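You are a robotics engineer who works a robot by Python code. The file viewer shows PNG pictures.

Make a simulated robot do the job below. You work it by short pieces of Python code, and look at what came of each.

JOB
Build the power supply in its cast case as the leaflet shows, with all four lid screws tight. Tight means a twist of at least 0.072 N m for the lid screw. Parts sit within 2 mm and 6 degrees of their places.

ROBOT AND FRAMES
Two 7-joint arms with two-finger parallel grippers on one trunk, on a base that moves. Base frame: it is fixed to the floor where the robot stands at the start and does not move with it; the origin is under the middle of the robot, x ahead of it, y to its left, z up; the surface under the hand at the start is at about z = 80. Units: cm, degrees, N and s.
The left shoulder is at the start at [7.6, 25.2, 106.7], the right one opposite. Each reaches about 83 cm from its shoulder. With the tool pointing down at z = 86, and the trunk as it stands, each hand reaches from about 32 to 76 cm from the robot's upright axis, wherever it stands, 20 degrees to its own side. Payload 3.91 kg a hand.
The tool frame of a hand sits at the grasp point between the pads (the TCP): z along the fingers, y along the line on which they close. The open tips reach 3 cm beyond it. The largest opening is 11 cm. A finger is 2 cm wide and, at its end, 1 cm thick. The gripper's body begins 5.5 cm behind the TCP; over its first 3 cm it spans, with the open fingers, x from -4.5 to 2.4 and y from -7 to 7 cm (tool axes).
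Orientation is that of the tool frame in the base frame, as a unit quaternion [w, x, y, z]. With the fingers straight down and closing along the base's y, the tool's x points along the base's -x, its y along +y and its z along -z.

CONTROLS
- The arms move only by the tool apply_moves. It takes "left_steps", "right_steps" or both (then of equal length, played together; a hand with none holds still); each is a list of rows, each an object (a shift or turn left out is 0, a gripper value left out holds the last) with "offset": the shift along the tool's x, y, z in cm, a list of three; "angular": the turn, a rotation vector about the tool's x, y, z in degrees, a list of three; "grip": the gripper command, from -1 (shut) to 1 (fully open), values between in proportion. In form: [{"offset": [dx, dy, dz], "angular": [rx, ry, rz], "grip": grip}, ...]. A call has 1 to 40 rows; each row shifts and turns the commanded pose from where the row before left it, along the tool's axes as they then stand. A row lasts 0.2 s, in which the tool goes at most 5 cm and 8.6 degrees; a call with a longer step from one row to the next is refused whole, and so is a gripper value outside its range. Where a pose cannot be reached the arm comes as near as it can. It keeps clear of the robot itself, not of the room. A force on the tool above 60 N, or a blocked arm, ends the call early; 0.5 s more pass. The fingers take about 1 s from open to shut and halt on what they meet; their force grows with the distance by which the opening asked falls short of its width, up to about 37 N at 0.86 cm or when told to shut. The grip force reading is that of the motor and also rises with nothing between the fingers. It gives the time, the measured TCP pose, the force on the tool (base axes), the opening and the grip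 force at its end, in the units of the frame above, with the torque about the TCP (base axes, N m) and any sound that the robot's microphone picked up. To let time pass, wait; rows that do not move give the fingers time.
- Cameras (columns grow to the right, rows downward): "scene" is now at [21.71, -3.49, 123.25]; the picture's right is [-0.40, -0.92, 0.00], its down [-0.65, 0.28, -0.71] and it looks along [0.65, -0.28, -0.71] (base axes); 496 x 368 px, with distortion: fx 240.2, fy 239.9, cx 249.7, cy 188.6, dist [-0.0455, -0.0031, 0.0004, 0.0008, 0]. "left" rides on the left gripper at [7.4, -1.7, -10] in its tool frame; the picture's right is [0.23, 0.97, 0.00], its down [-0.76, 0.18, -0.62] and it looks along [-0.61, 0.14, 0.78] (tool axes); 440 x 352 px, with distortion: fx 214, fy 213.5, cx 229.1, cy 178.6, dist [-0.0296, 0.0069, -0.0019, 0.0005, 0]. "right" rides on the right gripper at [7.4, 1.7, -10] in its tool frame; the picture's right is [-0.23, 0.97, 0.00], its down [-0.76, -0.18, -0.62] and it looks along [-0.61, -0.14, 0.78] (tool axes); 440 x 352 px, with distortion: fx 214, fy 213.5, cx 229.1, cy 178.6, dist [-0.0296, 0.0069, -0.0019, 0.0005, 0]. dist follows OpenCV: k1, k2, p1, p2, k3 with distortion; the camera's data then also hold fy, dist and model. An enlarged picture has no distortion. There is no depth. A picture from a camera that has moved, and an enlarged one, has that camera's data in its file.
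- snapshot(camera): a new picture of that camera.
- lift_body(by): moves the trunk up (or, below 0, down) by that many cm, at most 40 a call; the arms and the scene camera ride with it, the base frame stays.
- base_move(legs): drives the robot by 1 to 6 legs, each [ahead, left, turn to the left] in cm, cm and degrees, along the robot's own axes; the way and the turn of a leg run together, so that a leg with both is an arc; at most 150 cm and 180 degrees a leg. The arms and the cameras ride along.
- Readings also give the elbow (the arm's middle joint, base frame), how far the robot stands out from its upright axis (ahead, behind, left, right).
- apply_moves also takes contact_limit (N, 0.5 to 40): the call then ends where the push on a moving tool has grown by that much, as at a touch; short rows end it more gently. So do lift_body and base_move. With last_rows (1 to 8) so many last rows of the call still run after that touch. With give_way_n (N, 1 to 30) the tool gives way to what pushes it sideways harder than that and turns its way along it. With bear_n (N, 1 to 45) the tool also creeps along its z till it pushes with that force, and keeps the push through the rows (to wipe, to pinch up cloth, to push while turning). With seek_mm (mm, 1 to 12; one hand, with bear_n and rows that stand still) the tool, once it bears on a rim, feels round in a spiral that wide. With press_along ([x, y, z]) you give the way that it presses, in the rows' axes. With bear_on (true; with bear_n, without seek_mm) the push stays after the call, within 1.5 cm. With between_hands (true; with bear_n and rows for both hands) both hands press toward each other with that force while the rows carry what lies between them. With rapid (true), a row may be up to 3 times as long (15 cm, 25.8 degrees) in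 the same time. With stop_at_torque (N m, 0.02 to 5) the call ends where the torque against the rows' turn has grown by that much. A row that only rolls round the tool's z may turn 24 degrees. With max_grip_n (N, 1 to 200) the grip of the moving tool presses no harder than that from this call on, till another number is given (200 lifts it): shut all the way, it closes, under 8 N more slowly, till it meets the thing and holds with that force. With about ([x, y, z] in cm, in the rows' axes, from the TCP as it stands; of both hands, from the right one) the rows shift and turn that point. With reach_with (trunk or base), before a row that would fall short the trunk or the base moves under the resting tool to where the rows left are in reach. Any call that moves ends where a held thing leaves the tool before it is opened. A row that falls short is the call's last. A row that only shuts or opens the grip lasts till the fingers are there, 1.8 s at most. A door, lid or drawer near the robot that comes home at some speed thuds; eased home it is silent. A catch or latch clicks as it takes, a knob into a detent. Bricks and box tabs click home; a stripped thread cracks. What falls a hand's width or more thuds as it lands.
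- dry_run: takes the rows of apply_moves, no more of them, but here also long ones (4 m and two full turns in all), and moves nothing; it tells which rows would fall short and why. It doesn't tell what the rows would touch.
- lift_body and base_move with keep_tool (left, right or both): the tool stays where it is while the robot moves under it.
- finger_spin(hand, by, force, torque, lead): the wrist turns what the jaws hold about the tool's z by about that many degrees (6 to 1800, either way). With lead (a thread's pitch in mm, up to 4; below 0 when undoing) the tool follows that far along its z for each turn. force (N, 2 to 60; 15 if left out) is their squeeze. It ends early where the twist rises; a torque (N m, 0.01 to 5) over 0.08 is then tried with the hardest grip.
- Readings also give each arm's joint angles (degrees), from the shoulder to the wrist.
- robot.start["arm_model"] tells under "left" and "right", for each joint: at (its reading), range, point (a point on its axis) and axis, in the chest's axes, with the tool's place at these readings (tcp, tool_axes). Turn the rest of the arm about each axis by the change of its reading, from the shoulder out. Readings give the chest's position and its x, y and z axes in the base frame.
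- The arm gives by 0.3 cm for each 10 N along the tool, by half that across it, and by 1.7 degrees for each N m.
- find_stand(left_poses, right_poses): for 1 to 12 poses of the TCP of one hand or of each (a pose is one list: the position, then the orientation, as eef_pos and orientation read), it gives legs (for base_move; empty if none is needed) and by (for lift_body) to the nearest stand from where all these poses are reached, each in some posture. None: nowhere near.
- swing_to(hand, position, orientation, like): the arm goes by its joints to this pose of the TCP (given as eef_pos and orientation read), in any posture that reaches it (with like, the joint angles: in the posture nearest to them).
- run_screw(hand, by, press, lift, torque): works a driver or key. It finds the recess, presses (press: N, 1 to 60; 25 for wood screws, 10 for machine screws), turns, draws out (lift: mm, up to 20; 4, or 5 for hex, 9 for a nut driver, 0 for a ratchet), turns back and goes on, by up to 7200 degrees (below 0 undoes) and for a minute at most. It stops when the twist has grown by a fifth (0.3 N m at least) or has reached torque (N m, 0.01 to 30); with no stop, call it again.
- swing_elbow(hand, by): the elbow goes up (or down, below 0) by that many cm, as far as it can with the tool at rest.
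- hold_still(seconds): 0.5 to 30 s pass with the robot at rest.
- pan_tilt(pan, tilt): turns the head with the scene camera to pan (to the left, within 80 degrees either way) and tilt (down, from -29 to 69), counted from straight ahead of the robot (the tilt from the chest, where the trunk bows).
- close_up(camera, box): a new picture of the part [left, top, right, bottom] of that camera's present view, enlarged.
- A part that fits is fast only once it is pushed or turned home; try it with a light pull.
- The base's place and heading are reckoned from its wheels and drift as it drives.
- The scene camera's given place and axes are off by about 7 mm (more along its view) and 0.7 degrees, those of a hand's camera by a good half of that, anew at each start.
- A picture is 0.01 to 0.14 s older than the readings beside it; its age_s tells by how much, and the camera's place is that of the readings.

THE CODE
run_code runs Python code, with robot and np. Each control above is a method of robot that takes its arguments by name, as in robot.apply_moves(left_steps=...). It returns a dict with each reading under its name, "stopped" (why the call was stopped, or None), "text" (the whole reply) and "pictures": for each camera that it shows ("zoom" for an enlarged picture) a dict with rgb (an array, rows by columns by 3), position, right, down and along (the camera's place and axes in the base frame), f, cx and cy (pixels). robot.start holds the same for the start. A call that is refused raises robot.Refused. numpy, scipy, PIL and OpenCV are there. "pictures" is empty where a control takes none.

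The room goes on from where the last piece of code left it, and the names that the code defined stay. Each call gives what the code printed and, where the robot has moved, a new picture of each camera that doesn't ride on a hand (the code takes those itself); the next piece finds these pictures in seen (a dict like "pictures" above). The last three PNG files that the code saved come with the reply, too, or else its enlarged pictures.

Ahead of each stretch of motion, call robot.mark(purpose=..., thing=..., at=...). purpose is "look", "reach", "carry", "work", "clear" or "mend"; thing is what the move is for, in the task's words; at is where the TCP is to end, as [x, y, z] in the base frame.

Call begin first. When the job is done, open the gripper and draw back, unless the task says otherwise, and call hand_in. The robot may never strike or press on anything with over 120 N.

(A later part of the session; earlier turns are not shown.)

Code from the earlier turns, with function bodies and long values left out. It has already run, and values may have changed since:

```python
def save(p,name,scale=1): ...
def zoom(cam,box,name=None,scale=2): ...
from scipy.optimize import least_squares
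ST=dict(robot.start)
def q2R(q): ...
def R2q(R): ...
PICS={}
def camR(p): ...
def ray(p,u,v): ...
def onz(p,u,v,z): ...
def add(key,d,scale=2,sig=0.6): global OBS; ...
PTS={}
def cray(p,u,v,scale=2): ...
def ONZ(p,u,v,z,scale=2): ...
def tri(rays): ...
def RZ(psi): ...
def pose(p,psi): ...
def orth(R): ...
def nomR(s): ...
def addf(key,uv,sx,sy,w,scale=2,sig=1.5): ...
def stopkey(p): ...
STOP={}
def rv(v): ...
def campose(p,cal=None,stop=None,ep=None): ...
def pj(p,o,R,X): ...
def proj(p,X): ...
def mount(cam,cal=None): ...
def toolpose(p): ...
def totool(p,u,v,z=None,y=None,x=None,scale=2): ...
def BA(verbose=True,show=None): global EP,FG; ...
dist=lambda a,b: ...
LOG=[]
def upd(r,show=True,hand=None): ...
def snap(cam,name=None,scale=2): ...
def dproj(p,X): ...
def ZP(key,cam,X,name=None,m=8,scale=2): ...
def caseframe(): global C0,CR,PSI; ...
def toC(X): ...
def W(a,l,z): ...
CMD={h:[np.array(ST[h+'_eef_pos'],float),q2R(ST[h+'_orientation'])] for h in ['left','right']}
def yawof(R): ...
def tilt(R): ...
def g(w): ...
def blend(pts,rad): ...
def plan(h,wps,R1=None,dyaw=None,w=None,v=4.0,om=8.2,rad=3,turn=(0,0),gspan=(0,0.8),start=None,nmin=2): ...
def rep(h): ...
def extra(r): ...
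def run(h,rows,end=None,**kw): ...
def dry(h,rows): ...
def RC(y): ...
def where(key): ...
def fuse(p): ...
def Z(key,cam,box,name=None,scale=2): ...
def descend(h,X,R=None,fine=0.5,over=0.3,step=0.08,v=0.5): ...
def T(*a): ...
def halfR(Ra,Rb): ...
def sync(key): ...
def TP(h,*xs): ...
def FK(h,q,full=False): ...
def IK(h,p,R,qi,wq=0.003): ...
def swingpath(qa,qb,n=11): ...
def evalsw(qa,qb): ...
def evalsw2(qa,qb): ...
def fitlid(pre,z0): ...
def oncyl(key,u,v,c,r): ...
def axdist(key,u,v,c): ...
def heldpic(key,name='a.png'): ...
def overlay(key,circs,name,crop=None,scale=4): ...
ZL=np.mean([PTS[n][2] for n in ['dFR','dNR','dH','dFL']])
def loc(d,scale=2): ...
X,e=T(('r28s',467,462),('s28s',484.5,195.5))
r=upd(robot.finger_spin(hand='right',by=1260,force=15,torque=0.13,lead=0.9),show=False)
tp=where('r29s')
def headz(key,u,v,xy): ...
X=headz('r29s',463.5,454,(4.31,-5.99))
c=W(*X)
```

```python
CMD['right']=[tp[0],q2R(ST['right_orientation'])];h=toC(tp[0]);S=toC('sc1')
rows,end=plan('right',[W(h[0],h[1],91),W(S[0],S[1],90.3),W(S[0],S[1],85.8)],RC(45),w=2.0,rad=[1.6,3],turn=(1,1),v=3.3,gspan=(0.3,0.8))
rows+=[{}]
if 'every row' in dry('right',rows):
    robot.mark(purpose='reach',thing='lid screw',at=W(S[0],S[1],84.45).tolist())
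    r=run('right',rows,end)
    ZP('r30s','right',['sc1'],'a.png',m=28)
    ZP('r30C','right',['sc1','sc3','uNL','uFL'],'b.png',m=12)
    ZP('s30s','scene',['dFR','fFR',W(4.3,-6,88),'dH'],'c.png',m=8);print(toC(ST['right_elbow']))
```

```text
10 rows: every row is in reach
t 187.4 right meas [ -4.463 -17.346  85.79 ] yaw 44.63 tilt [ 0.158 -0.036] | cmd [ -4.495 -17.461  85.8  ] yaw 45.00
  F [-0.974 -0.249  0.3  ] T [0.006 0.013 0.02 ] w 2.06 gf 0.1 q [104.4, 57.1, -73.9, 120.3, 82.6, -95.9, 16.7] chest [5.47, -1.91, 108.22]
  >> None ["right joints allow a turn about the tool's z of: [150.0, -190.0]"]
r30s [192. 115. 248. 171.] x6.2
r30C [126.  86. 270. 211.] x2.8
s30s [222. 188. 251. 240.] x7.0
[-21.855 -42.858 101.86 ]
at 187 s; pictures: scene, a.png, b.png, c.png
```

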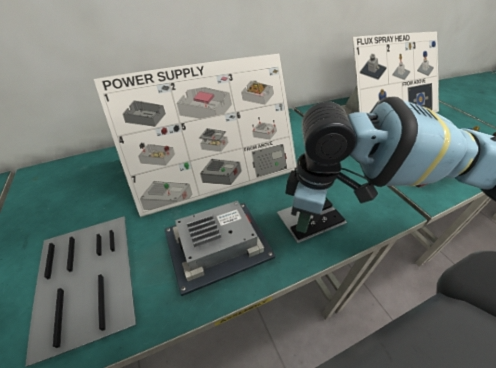

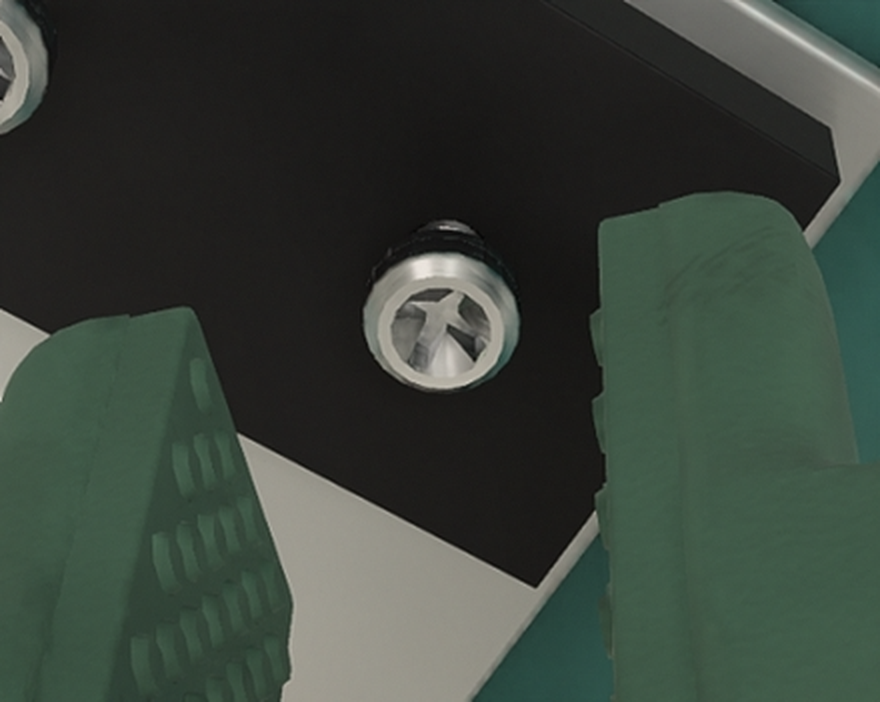

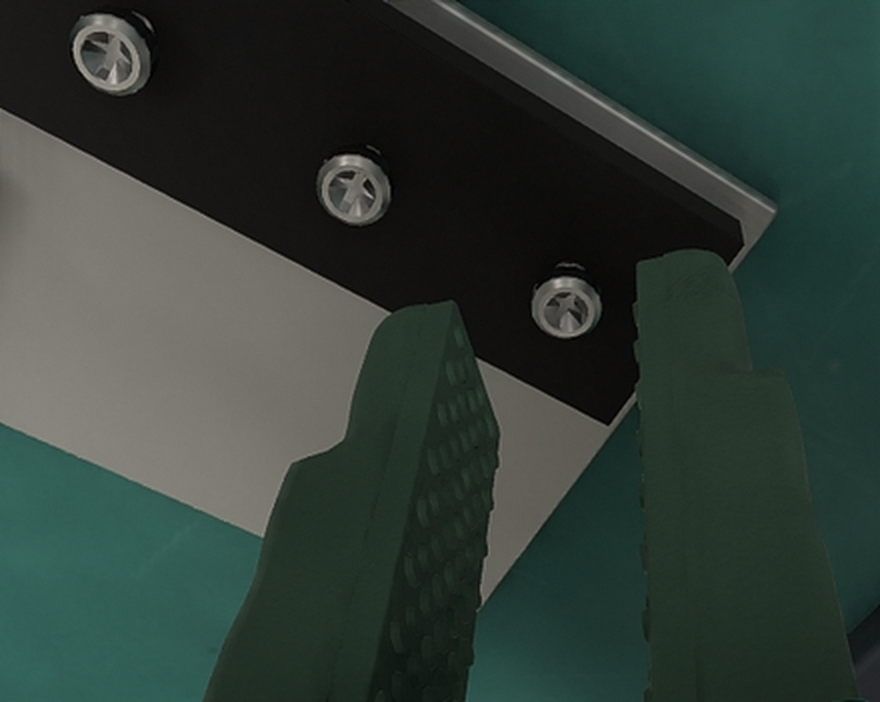

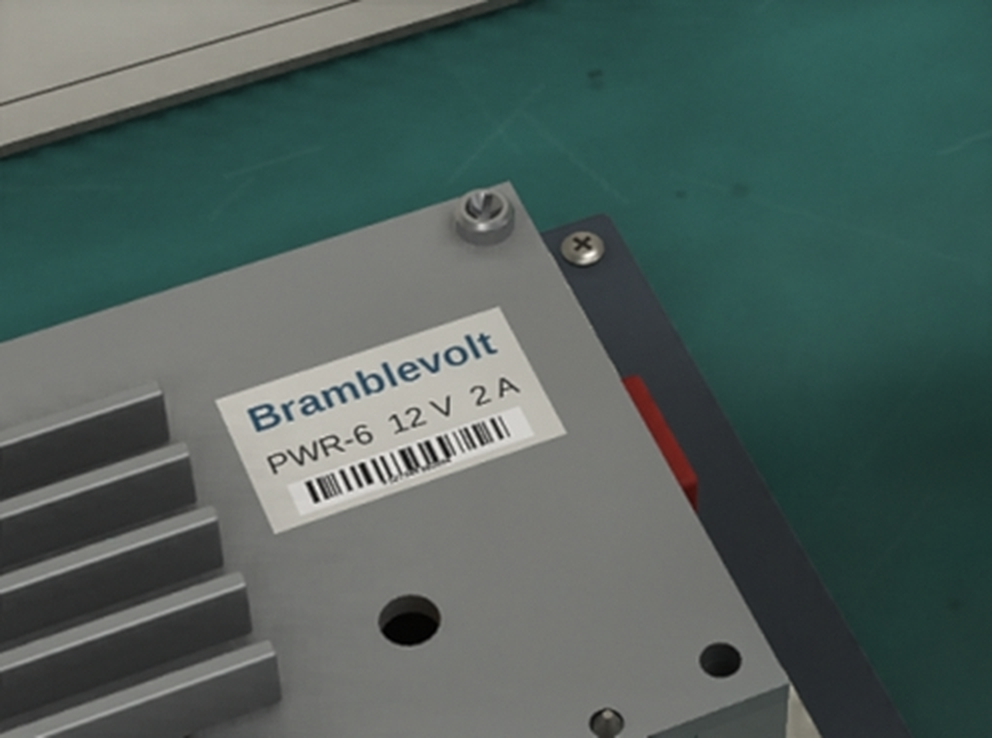

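```python
loc({'s30s':dict(dH=(409.5,620),dNR=(720.5,660),labFL=(215.5,401),labFR=(499,306.5),labNR=(566.5,432),labNL=(274,534))})
print('head1',T(('r29s',463.5,454),('s30s',485,207.5)),ZL)
loc({'r30s':dict(sc1=(441,333.5)),'r30C':dict(sc2=(353,194),sc3=(107,58),uNL=(778,211))})
def pick(key,sn,yaw,dz=2.57):
    sync(key);S=toC(sn)
    rows,end=plan('right',[W(S[0],S[1],S[2]+dz)],RC(yaw),v=0.6)
    return run('right',rows+[{'grip':-1}],end,max_grip_n=15)
def carry(a,l,yaw,thing='lid screw',z=90.25,zc=92.3):
    here=toC(CMD['right'][0])
    r1,e=plan('right',[W(here[0],here[1],here[2]+1.35)],v=0.8)
    r2,end=plan('right',[W(here[0],here[1],zc),W(a,l,zc),W(a,l,z)],RC(yaw),rad=[4,1.5],start=e,v=3.5)
    rows=r1[:-1]+[{'offset':(np.array(r1[-1]['offset'])+r2[0]['offset']).tolist(),'angular':r2[0]['angular']}]+r2[1:]+[{}]
    assert 'every row' in dry('right',rows)
    robot.mark(purpose='carry',thing=thing,at=W(a,l,z-1.3).tolist())
    return run('right',rows,end)
pick('r30s','sc1',45);heldpic('r31s',None)
assert 0.75<ST['right_width']<0.95
carry(-4.28,6.0,45)
heldpic('r32s');ZP('r32lid','right',['dNR','dNL','dH','labFR','fNL'],'b.png',m=10);ZP('s32s','scene',['dNL','dFL',W(-4.3,6,88),'dH'],'c.png',m=8);
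```

```text
loc ['s30s'] [-0.074  0.015  0.011  0.026 -0.021  0.054] max res px 0.40
head1 (array([ 4.285, -5.988, 85.906]), array([0., 0.])) 85.53943576839646
loc ['r30s', 'r30C'] [-0.024 -0.027  0.098 -0.067 -0.063  0.168] max res px 0.40
vis [ -4.526 -17.443  85.894] yaw 44.67 tilt [ 0.235 -0.11 ] | cmd [ -4.495 -17.461  85.8  ] yaw 45.00 stop [-0.024 -0.027  0.098 -0.067 -0.063  0.168]
t 189.7 right meas [ -4.41  -17.433  84.39 ] yaw 44.74 tilt [-0.281  0.229] | cmd [ -4.495 -17.461  84.445] yaw 45.00
  F [-1.042 -0.061  0.2  ] T [ 0.016 -0.015  0.   ] w 0.8 gf 22.8 q [102.8, 57.0, -74.5, 119.7, 81.3, -94.6, 16.0] chest [5.48, -1.91, 108.22]
  >> None ["right joints allow a turn about the tool's z of: [160.0, -180.0]"]
r31s [189. 108. 245. 175.] x5.2
16 rows: every row is in reach
t 193.2 right meas [-4.201  6.017 90.27 ] yaw 44.74 tilt [-0.281  0.229] | cmd [-4.28  6.   90.25] yaw 45.00
  F [ 0.18  -0.786 -0.7  ] T [ 0.008 -0.05  -0.03 ] w 0.8 gf 23.5 q [116.1, 18.3, -80.4, 105.4, 87.2, -98.9, 41.4] chest [5.48, -1.9, 108.19]
  >> None ["right joints allow a turn about the tool's z of: [130.0, -210.0]"]
r32s [189. 109. 245. 175.] x5.3
r32lid [ 30.  24. 275. 145.] x1.8
s32s [171. 214. 238. 266.] x7.0
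at 193 s; pictures: scene, a.png, b.png, c.png
```

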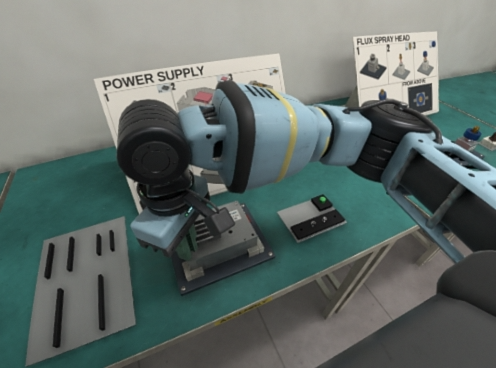

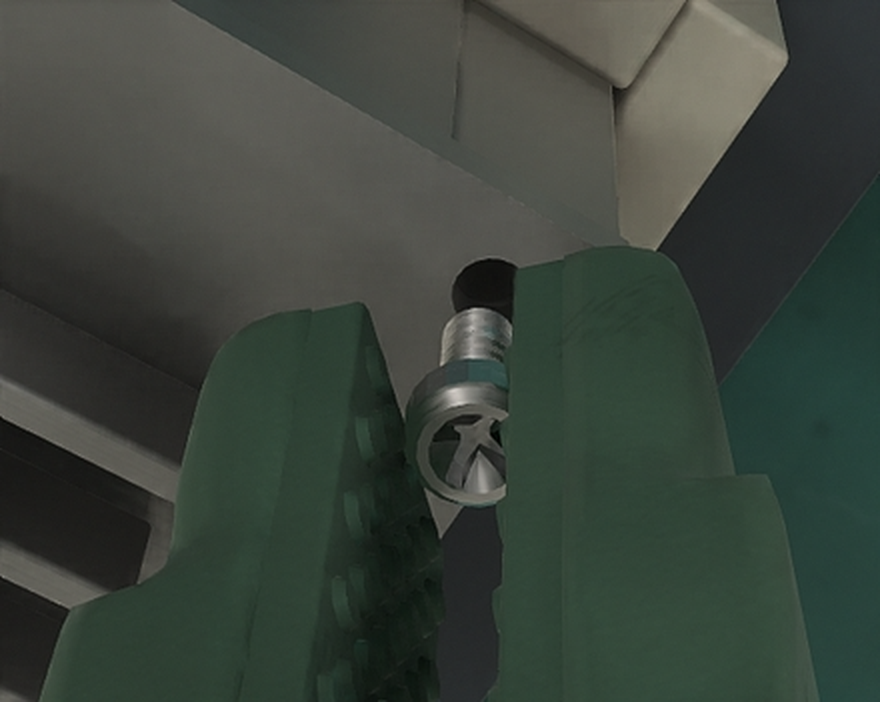

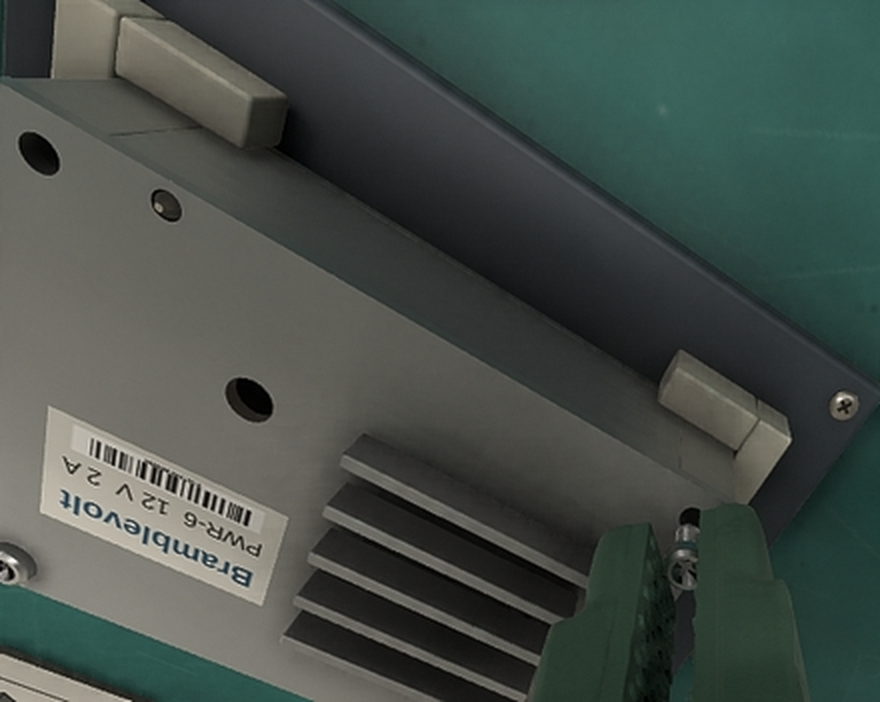

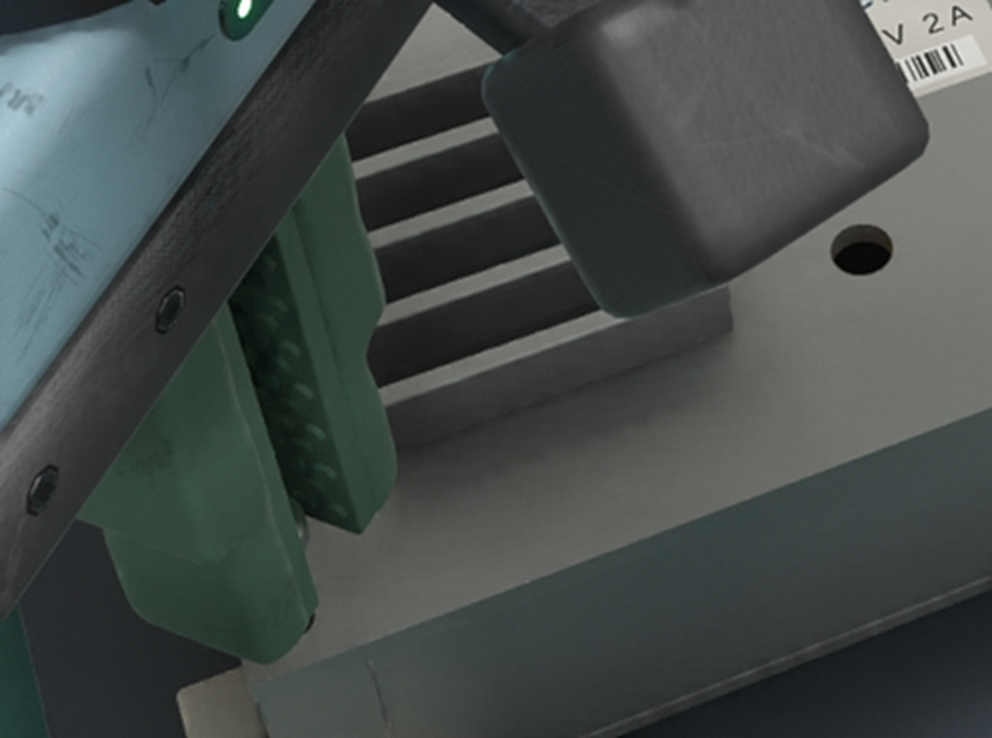

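```python
loc({'r32lid':dict(dNR=(39.5,153),dpN=(166.5,205.5),dH=(250,399.5),labNR=(48,405),labNL=(288,516),labFL=(262,606),labFR=(40,512)),'r32s':dict(dNL=(489,291))})
def aim(key,uv,hole,zt=2.6):
    tp=where(key);x=totool(key,*uv,z=zt);X=tp[0]+tp[1]@x;tip=X+tp[1]@np.array([0,0,1.58])
    d=toC(hole)-toC(tip);print('in tool',x,'tip',toC(tip),'hole',toC(hole),'delta',d)
    overlay(key,[(X,.35),(tip,.23),(PTS[hole],.275)],'a.png',300);return d
d=aim('r32s',(471,453),'dNL')
```

```text
loc ['r32lid', 'r32s'] [-0.053  0.015  0.006  0.075  0.111 -0.019] max res px 0.41
vis [-4.273  6.014 90.26 ] yaw 44.72 tilt [-0.435  0.215] | cmd [-4.28  6.   90.25] yaw 45.00 stop [-0.053  0.015  0.006  0.075  0.111 -0.019]
in tool [-0.007 -0.036  2.6  ] tip [-4.274  6.009 86.08 ] hole [-4.35   6.031 85.541] delta [-0.076  0.023 -0.538]
at 193 s; pictures: a.png
```

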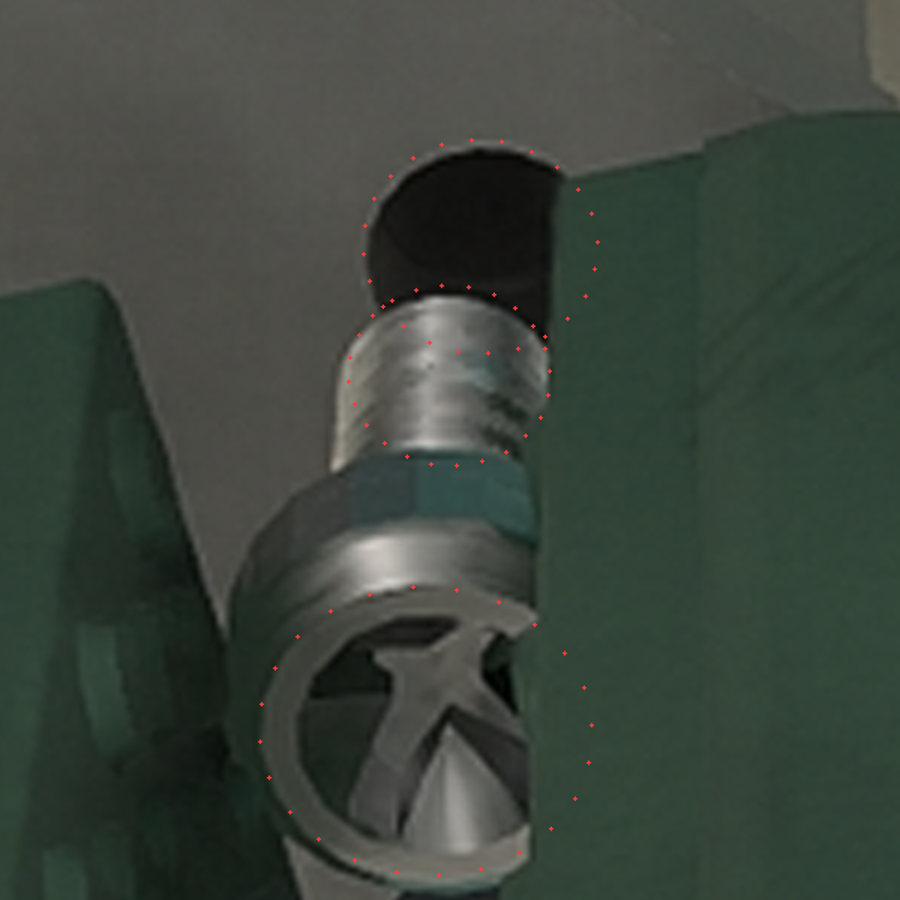

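```python
def insert(key,d,yaw):
    tp=toolpose(key);Rm=halfR(tp[1],q2R(ST['right_orientation']));CMD['right']=[tp[0],Rm]
    tip=tp[0]+Rm@np.array([0,0,4.18]);R1=RC(yaw);h=toC(tip-R1@np.array([0,0,4.18]))+[d[0],d[1],0]
    r1,e=plan('right',[W(h[0],h[1],h[2]+d[2]+0.2)],R1,v=0.2)
    r2,end=plan('right',[W(h[0],h[1],ZL+3.08)],v=0.13,start=e)
    r=run('right',r1+r2,end,contact_limit=4);print(len(r1),len(r2));return r
insert('r32s',d,45)
heldpic('r33s');ZP('r33lid','right',['dNR','dNL','dH','labFR','fNL'],'b.png',m=10);
```

```text
t 196.8 right meas [-4.394  6.107 88.89 ] yaw 45.33 tilt [ 0.158 -0.035] | cmd [-4.394  6.107 88.89 ] yaw 45.33
  F [1.153 0.633 0.7  ] T [ 0.002 -0.063  0.   ] w 0.8 gf 22.8 q [114.9, 18.4, -81.4, 105.9, 85.3, -98.0, 41.2] chest [5.48, -1.91, 108.19]
  >> stopped in row 15 (right hand): the force on the tool changed by as much as was asked; the commanded pose now lies on the row's line, as far along as the tool got ["right joints allow a turn about the tool's z of: [130.0, -210.0]", "stopped in row 15 (right hand): the force on the tool changed by as much as was asked; the commanded pose now lies on the row's line, as far along as the tool got"]
4 14
r33s [190. 108. 246. 175.] x5.2
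r33lid [ 11.  25. 277. 155.] x1.6
at 197 s; pictures: scene, a.png, b.png
```

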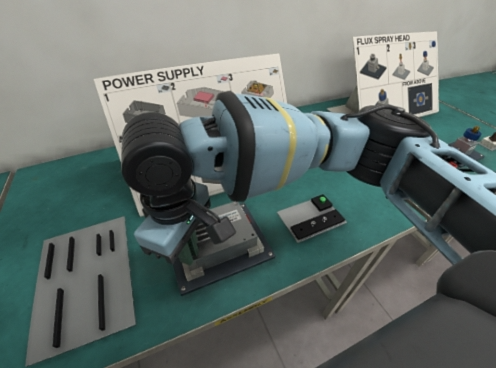

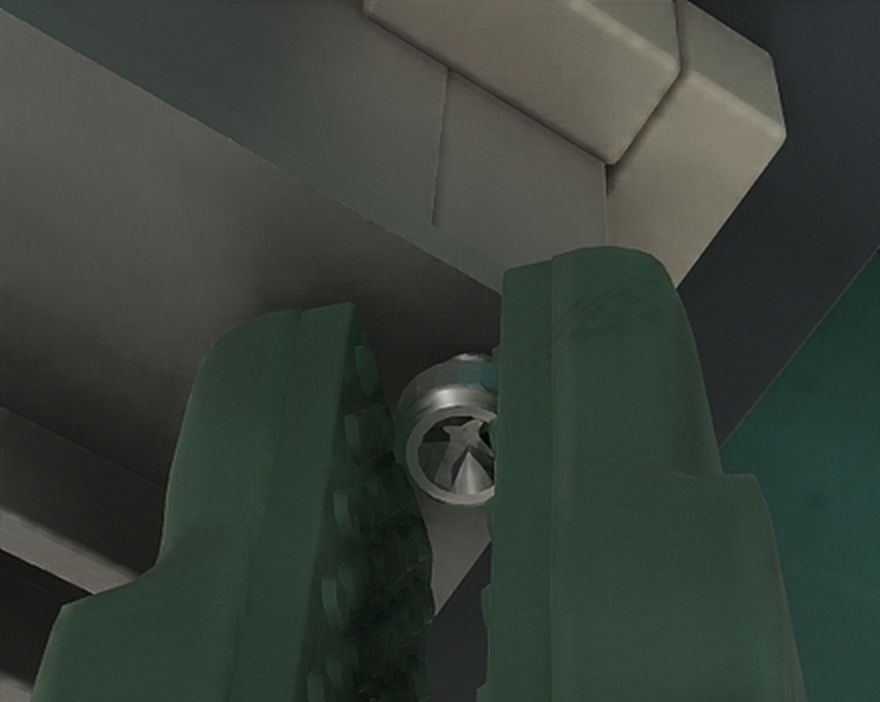

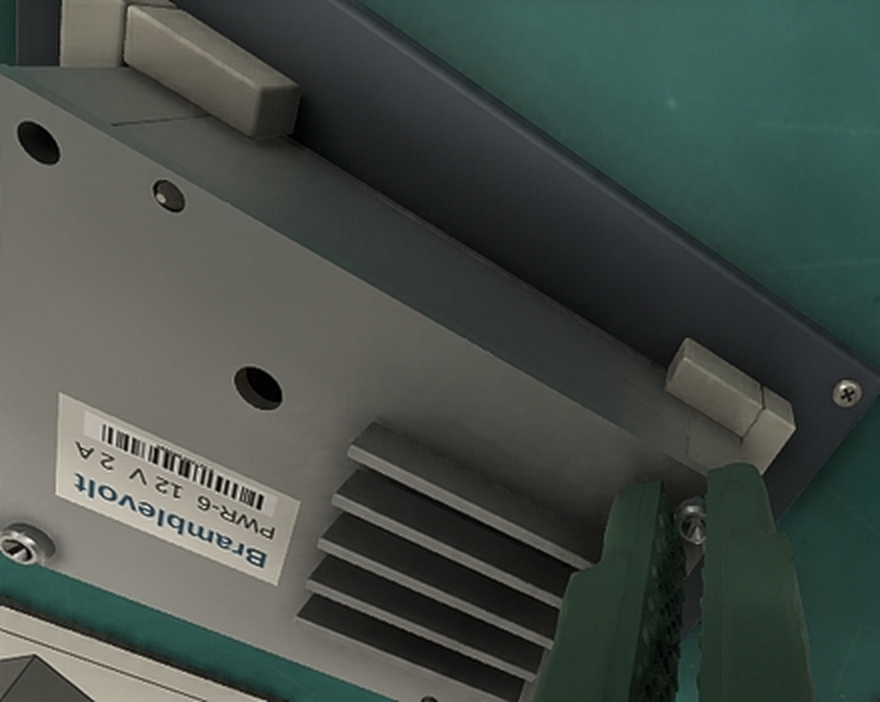

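```python
loc({'r33lid':dict(dNR=(39.5,143),dpN=(169.5,195.5),dH=(258.5,387.5),labNR=(59,392),labNL=(300,501),labFL=(277,585),labFR=(56,495))});tp=where('r33s');print(totool('r33s',460,454,z=2.6))
robot.mark(purpose='work',thing='lid screw',at=W(-4.3,6,88.65).tolist())
def spin(by,lead=0.8,torque=0.13):
    r=upd(robot.finger_spin(hand='right',by=by,force=15,torque=torque,lead=lead),show=False);rep('right');extra(r);print('elbow',toC(ST['right_elbow']));return r
spin(1440)
heldpic('r34s');ZP('r34lid','right',['dNR','dNL','dH','labFR','fNL'],'b.png',m=10);
```

```text
loc ['r33lid'] [ 0.025 -0.023  0.025  0.016  0.077 -0.15 ] max res px 0.38
vis [-4.313  6.045 88.867] yaw 45.03 tilt [ 0.116 -0.052] | cmd [-4.394  6.107 88.89 ] yaw 45.33 stop [ 0.025 -0.023  0.025  0.016  0.077 -0.15 ]
[-0.018 -0.039  2.6  ]
t 258.7 right meas [-4.24   5.918 88.63 ] yaw -44.13 tilt [-0.184 -0.312] | cmd [-4.394  6.107 88.89 ] yaw 45.33
  F [-0.043  0.41  -0.5  ] T [0.028 0.01  0.01 ] w 1.48 gf 0.0 q [98.8, 13.2, -63.5, 105.3, 72.5, -115.1, 126.7] chest [5.46, -1.92, 108.18]
  >> None ['left_mean force: [0.11, -0.09, 0.07]', 'right_mean force: [-0.33, -0.37, 0.05]', 'fingers rolled: 1229.0', 'strokes: 11']
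elbow [-10.542 -21.372  95.61 ]
r34s [188. 111. 243. 177.] x5.3
r34lid [145.  63. 229. 267.] x1.7
at 259 s; pictures: scene, a.png, b.png
```

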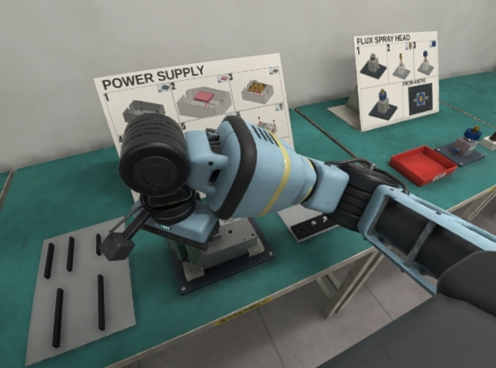

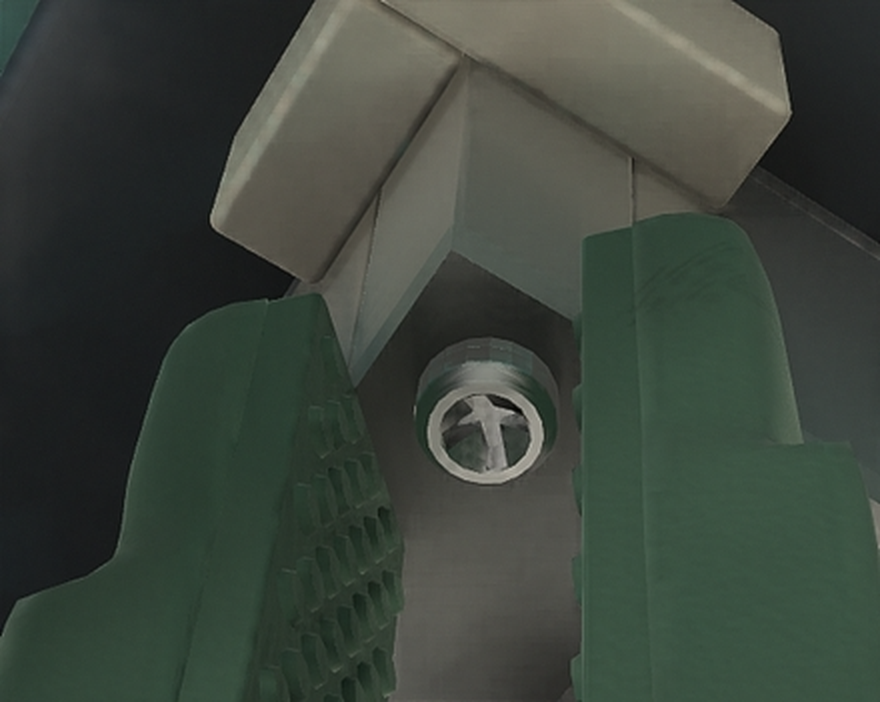

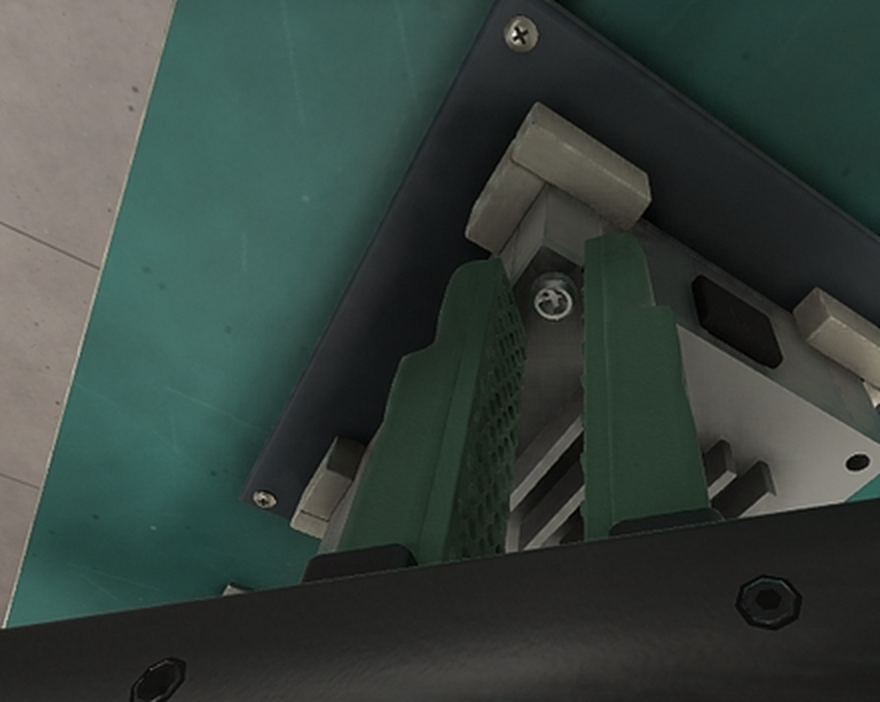

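```python
PTS['kNL']=W(*(toC('dNL')+[-0.7,0.7,0]));PTS['kNR']=W(*(toC('dNR')+[-0.7,-0.7,0]));PTS['kFL']=W(*(toC('dFL')+[0.7,0.7,0]));PTS['kFR']=W(*(toC('dFR')+[0.7,-0.7,0]))
loc({'r34lid':dict(dFL=(857.5,462.5),fNL=(520,35),fNR=(264,500)),'r34s':dict(kNL=(452,250))});tp=where('r34s')
X=headz('r34s',485,434.5,(-4.32,6.01));print(X,'above lid',X[2]-ZL,'in tool',tp[1].T@(W(*X)-tp[0]),'tips above lid',tp[0][2]-2.99-ZL)
print(LOG[-1]['text'])
```

```text
loc ['r34lid', 'r34s'] [-0.111  0.055 -0.035 -0.137 -0.204  0.208] max res px 1.67
vis [-4.309  6.018 88.599] yaw -43.88 tilt [-0.061 -0.268] | cmd [-4.394  6.107 88.89 ] yaw 45.33 stop [-0.111  0.055 -0.035 -0.137 -0.204  0.208]
[-4.328  6.006 86.056] above lid 0.5167188630853445 in tool [ 0.012 -0.011  2.543] tips above lid 0.0699532190300971
t: 258.7
left_eef_pos: [48.63, 8.1, 100.0]
left_orientation: [-0.002, 0.0, 1.0, 0.001]
left_ft_force: [-0.2, -0.4, -0.1]
left_mean force: [0.11, -0.09, 0.07]
left_torque: [0.01, 0.0, -0.02]
left_width: 6.46
left_finger_force: 0.0
left_joint angles: [132.4, 55.0, -80.5, 119.8, 104.9, -102.7, 87.3]
left_elbow: [44.57, 37.58, 111.54]
right_eef_pos: [41.01, -18.12, 88.63]
right_orientation: [-0.001, 0.531, 0.847, -0.003]
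right_ft_force: [0.1, 0.4, -0.5]
right_mean force: [-0.33, -0.37, 0.05]
right_torque: [0.03, 0.0, 0.01]
right_width: 1.48
right_finger_force: 0.0
right_joint angles: [98.8, 13.2, -63.5, 105.3, 72.5, -115.1, 126.7]
right_elbow: [25.74, -41.6, 95.61]
trunk travel left (down, up): [-33.6, 17.9]
robot x, y, heading: [-0.09, 0.02, -20.4]
stands out: [50.4, 31.0, 57.6, 36.7]
chest position: [5.46, -1.92, 108.18]
chest axes: [[0.798, -0.2954, -0.5253], [0.3472, 0.9378, 0.0], [0.4926, -0.1824, 0.8509]]
head pan, tilt: [-23.6, 44.9]
fingers rolled: 1229.0
strokes: 11
at 259 s; pictures: none, as the robot has not moved
```

```python
spin(1000,lead=0.02)
heldpic('r35s');ZP('r35lid','right',['dNR','dNL','dH','dFL','fNL'],'b.png',m=10);
```

```text
t 279.2 right meas [-4.259  5.943 88.64 ] yaw 75.83 tilt [-0.631 -0.357] | cmd [-4.394  6.107 88.89 ] yaw 45.33
  F [0.486 0.71  0.5  ] T [ 0.02  -0.025  0.03 ] w 1.47 gf 0.1 q [103.3, 15.0, -68.6, 105.0, 76.8, -110.3, 8.3] chest [5.46, -1.92, 108.18]
  >> the twist at the wrist rose to the torque asked for ['left_mean force: [0.07, 0.03, -0.52]', 'right_mean force: [-0.1, 0.17, -0.2]', 'fingers rolled: 299.0', 'strokes: 4', 'stopped: the twist at the wrist rose to the torque asked for']
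elbow [ -9.983 -22.584  97.71 ]
r35s [189. 104. 245. 171.] x5.2
r35lid [ 65.   0. 274. 198.] x1.7
at 279 s; pictures: scene, a.png, b.png
```

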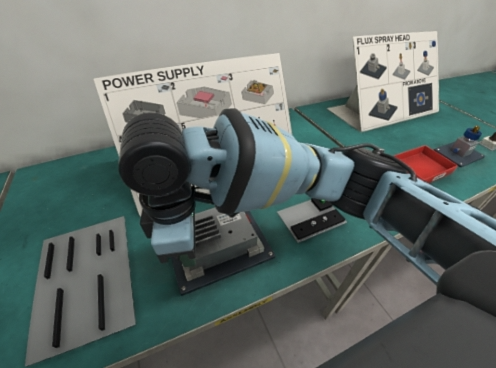

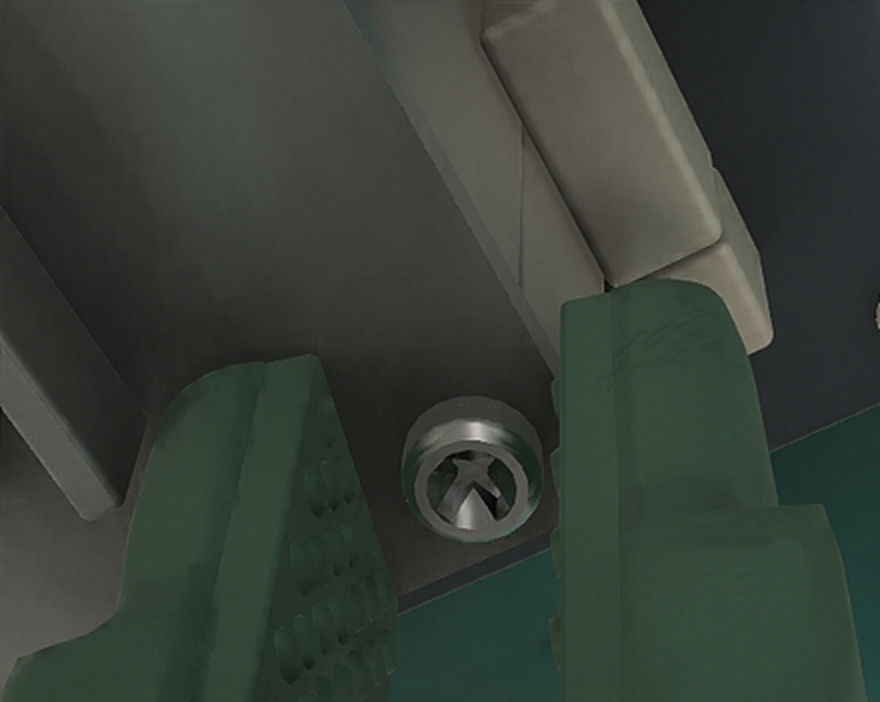

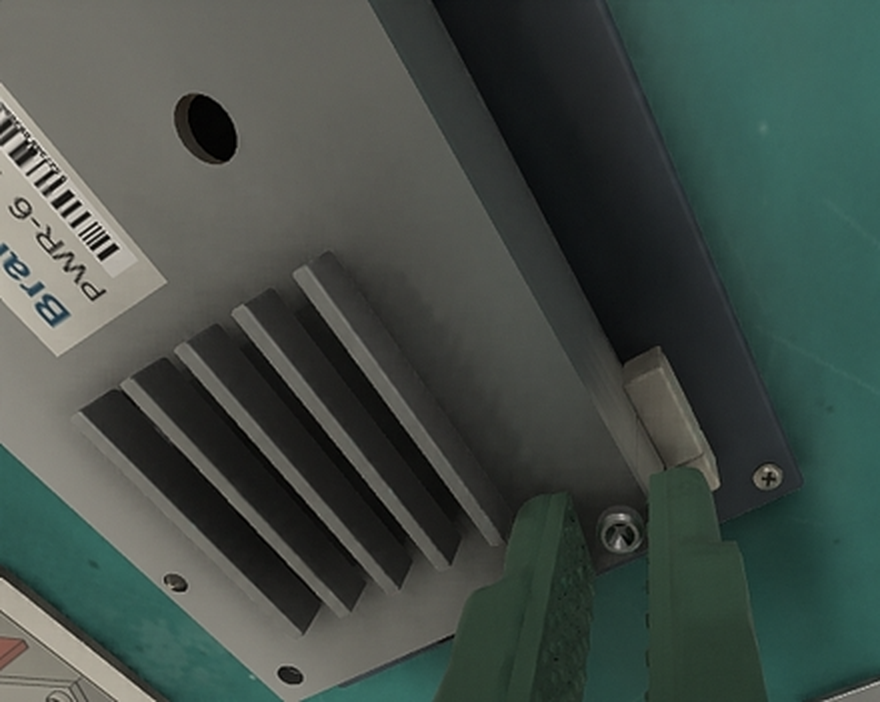

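```python
loc({'r35lid':dict(dFL=(290.5,675),dpF=(175.5,581.5),dH=(206.5,128.5),labNL=(167,281.5),labFL=(57.5,357))});tp=where('r35s')
for xy in [(-4.32,6.01),(-4.35,6.03),(-4.3,5.98)]:
    X=headz('r35s',471.5,490,xy);print(X,'above lid',X[2]-ZL,'in tool',tp[1].T@(W(*X)-tp[0]),'tips above lid',tp[0][2]-2.99-ZL)
print('lid edge',toC(ONZ('r35s',398,597,ZL)),toC(ONZ('r35s',550,534,ZL)),toC('kNL'))
print(T(('r35s',471.5,490),('r34s',485,434.5)))
X=headz('r33s',460,454,(-4.32,6.01));print('start',X,X[2]-ZL)
ZP('s35s','scene',['dNL',W(-4.3,6,88)],'c.png',m=16);snap('left','b.png');
```

```text
loc ['r35lid'] [-0.088  0.014 -0.055 -0.019  0.108  0.282] max res px 0.43
vis [-4.31   6.047 88.618] yaw 76.01 tilt [-0.6  -0.39] | cmd [-4.394  6.107 88.89 ] yaw 45.33 stop [-0.088  0.014 -0.055 -0.019  0.108  0.282]
[-4.327  6.014 86.002] above lid 0.4623545163132263 in tool [ 0.012 -0.014  2.617] tips above lid 0.08878310835228831
[-4.326  6.016 85.999] above lid 0.45923844166847516 in tool [ 0.01  -0.015  2.62 ] tips above lid 0.08878310835228831
[-4.335  6.001 86.028] above lid 0.4890349649351151 in tool [ 0.027 -0.009  2.59 ] tips above lid 0.08878310835228831
lid edge [-3.347  6.757 85.539] [-4.498  6.78  85.539] [-5.05   6.731 85.541]
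(array([-4.33 ,  5.997, 86.038]), array([0.01, 0.01]))
start [-4.316  6.003 86.359] 0.8192718292768006
s35s [172. 234. 206. 274.] x9.0
at 279 s; pictures: c.png, b.png
```

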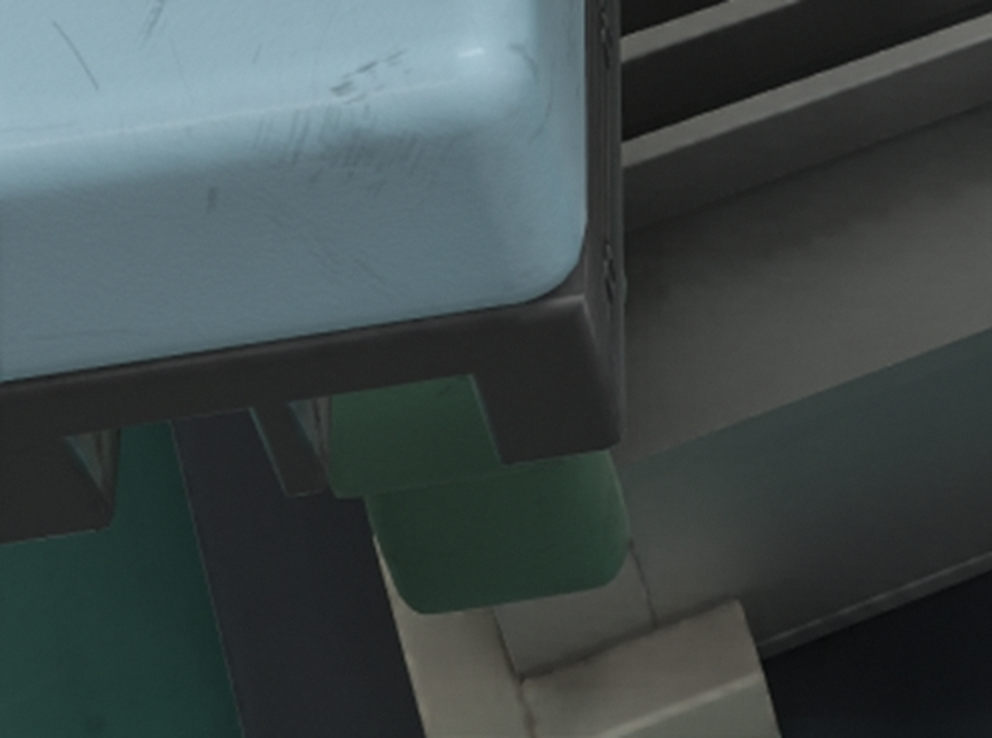

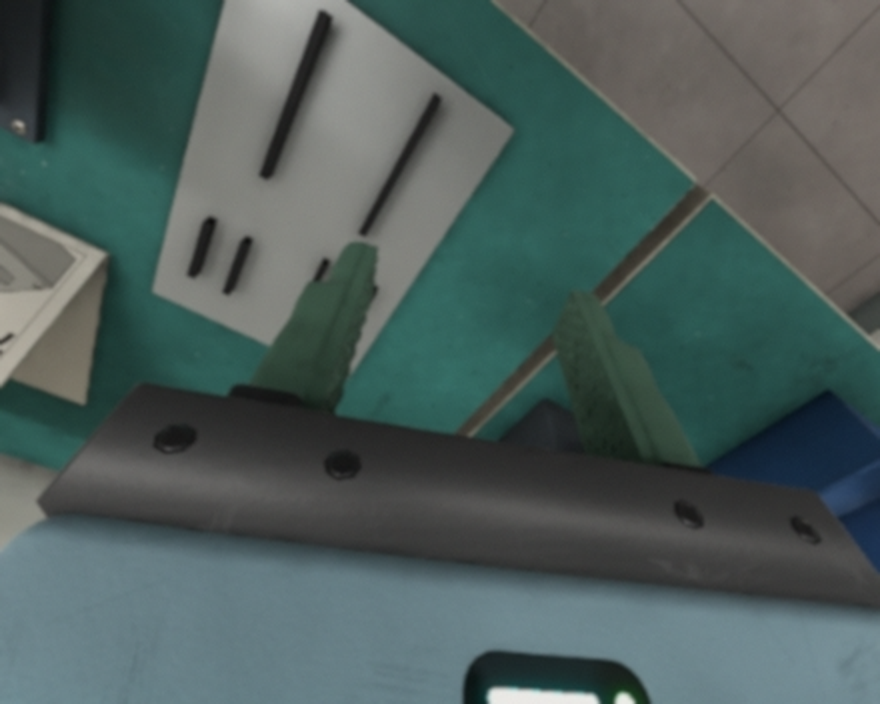

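```python
def recentre(key,xy,z,yaw=None):
    tp=toolpose(key);Rm=halfR(tp[1],q2R(ST['right_orientation']));CMD['right']=[tp[0],Rm]
    return plan('right',[W(xy[0],xy[1],z)],RC(yawof(Rm)-PSI if yaw is None else yaw),v=0.5,nmin=1)
rows,end=recentre('r35s',(-4.32,6.02),ZL+3.12)
r=run('right',rows+[{'grip':-1}],end,max_grip_n=200)
r=run('right',[{'angular':[0,0,7.0]}]*20,None,stop_at_torque=0.12)
heldpic('r36s');
```

```text
t 280.5 right meas [-4.277  5.905 88.66 ] yaw 75.73 tilt [ 0.247 -0.069] | cmd [-4.32   6.02  88.659] yaw 75.92
  F [-0.334  0.623  0.1  ] T [ 0.02  -0.025  0.   ] w 0.79 gf 36.6 q [106.1, 16.3, -71.7, 105.7, 78.6, -107.1, 9.2] chest [5.46, -1.92, 108.18]
  >> None ["right joints allow a turn about the tool's z of: [160.0, -180.0]"]
t 284.9 right meas [-4.278  5.936 88.63 ] yaw -63.97 tilt [-0.149 -0.063] | cmd [-4.278  5.936 88.63 ] yaw -63.97
  F [ 0.034 -0.094  0.   ] T [ 0.048 -0.014  0.04 ] w 0.79 gf 36.9 q [113.3, 18.1, -79.9, 105.6, 84.4, -99.3, 150.1] chest [5.46, -1.92, 108.19]
  >> None ["right joints allow a turn about the tool's z of: [20.0, -320.0]"]
r36s [189. 109. 244. 175.] x5.3
at 285 s; pictures: scene, a.png
```

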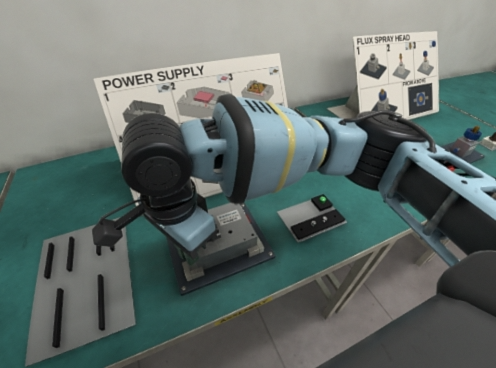

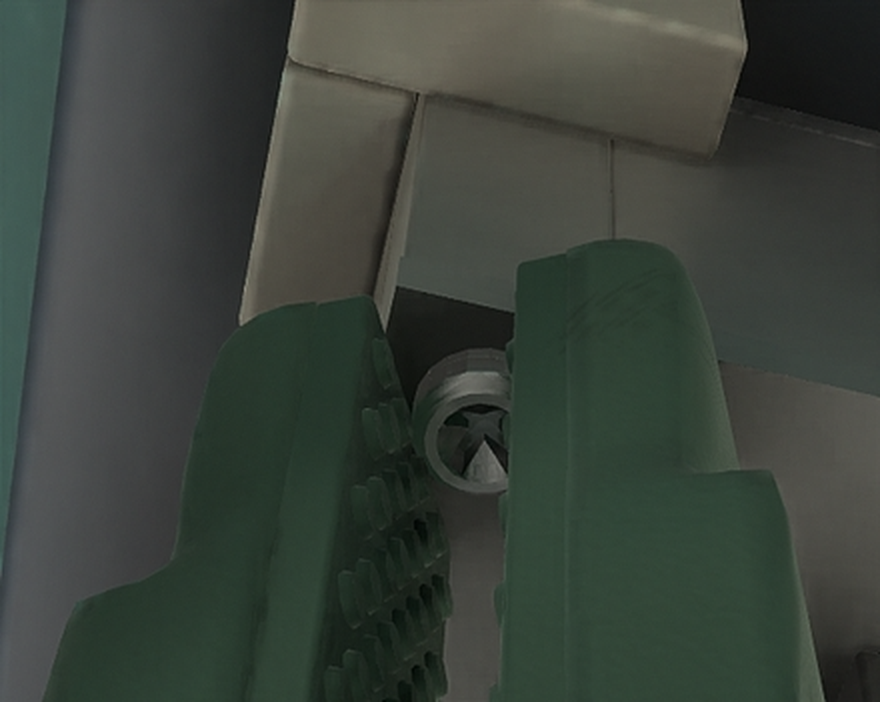

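```python
def roll(deg,step=24.,dz=0.):
    n=int(np.ceil(abs(deg)/step));
    wts=np.ones(n+1) if step>12 else np.ones(n)
    if step>12: wts[0]=wts[-1]=0.5
    wts=wts/wts.sum()
    return [dict(angular=[0,0,float(deg*w)],**({'offset':[0,0,float(dz*w)]} if dz else {})) for w in wts]
r=run('right',[{'grip':g(1.4)}]+roll(-270)+[{'grip':-1}],None,max_grip_n=22)
heldpic('r37s','a.png')
r=run('right',roll(270,9),None,stop_at_torque=0.1)
heldpic('r38s','b.png');print(toC(ST['right_elbow']))
```

```text
t 288.8 right meas [-4.253  5.924 88.63 ] yaw -153.78 tilt [0. 0.] | cmd [-4.253  5.924 88.63 ] yaw -153.78
  F [ 0.736 -1.435 -0.5  ] T [-0.003  0.009  0.   ] w 0.77 gf 24.4 q [117.8, 18.6, -84.9, 105.5, 87.7, -94.7, -119.9] chest [5.46, -1.93, 108.18]
  >> None ["right joints allow a turn about the tool's z of: [290.0, -50.0]"]
r37s [191. 108. 247. 174.] x5.2
t 298.0 right meas [-4.262  5.921 88.63 ] yaw -63.97 tilt [-0.043 -0.106] | cmd [-4.262  5.921 88.63 ] yaw -63.97
  F [-0.325  0.307  0.5  ] T [ 0.038 -0.018  0.07 ] w 0.77 gf 24.0 q [113.2, 18.0, -79.7, 105.7, 84.1, -99.5, 150.1] chest [5.47, -1.92, 108.17]
  >> None ["right joints allow a turn about the tool's z of: [20.0, -320.0]"]
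r38s [187. 109. 243. 175.] x5.3
[ -9.112 -24.3   102.83 ]
at 298 s; pictures: scene, a.png, b.png
```

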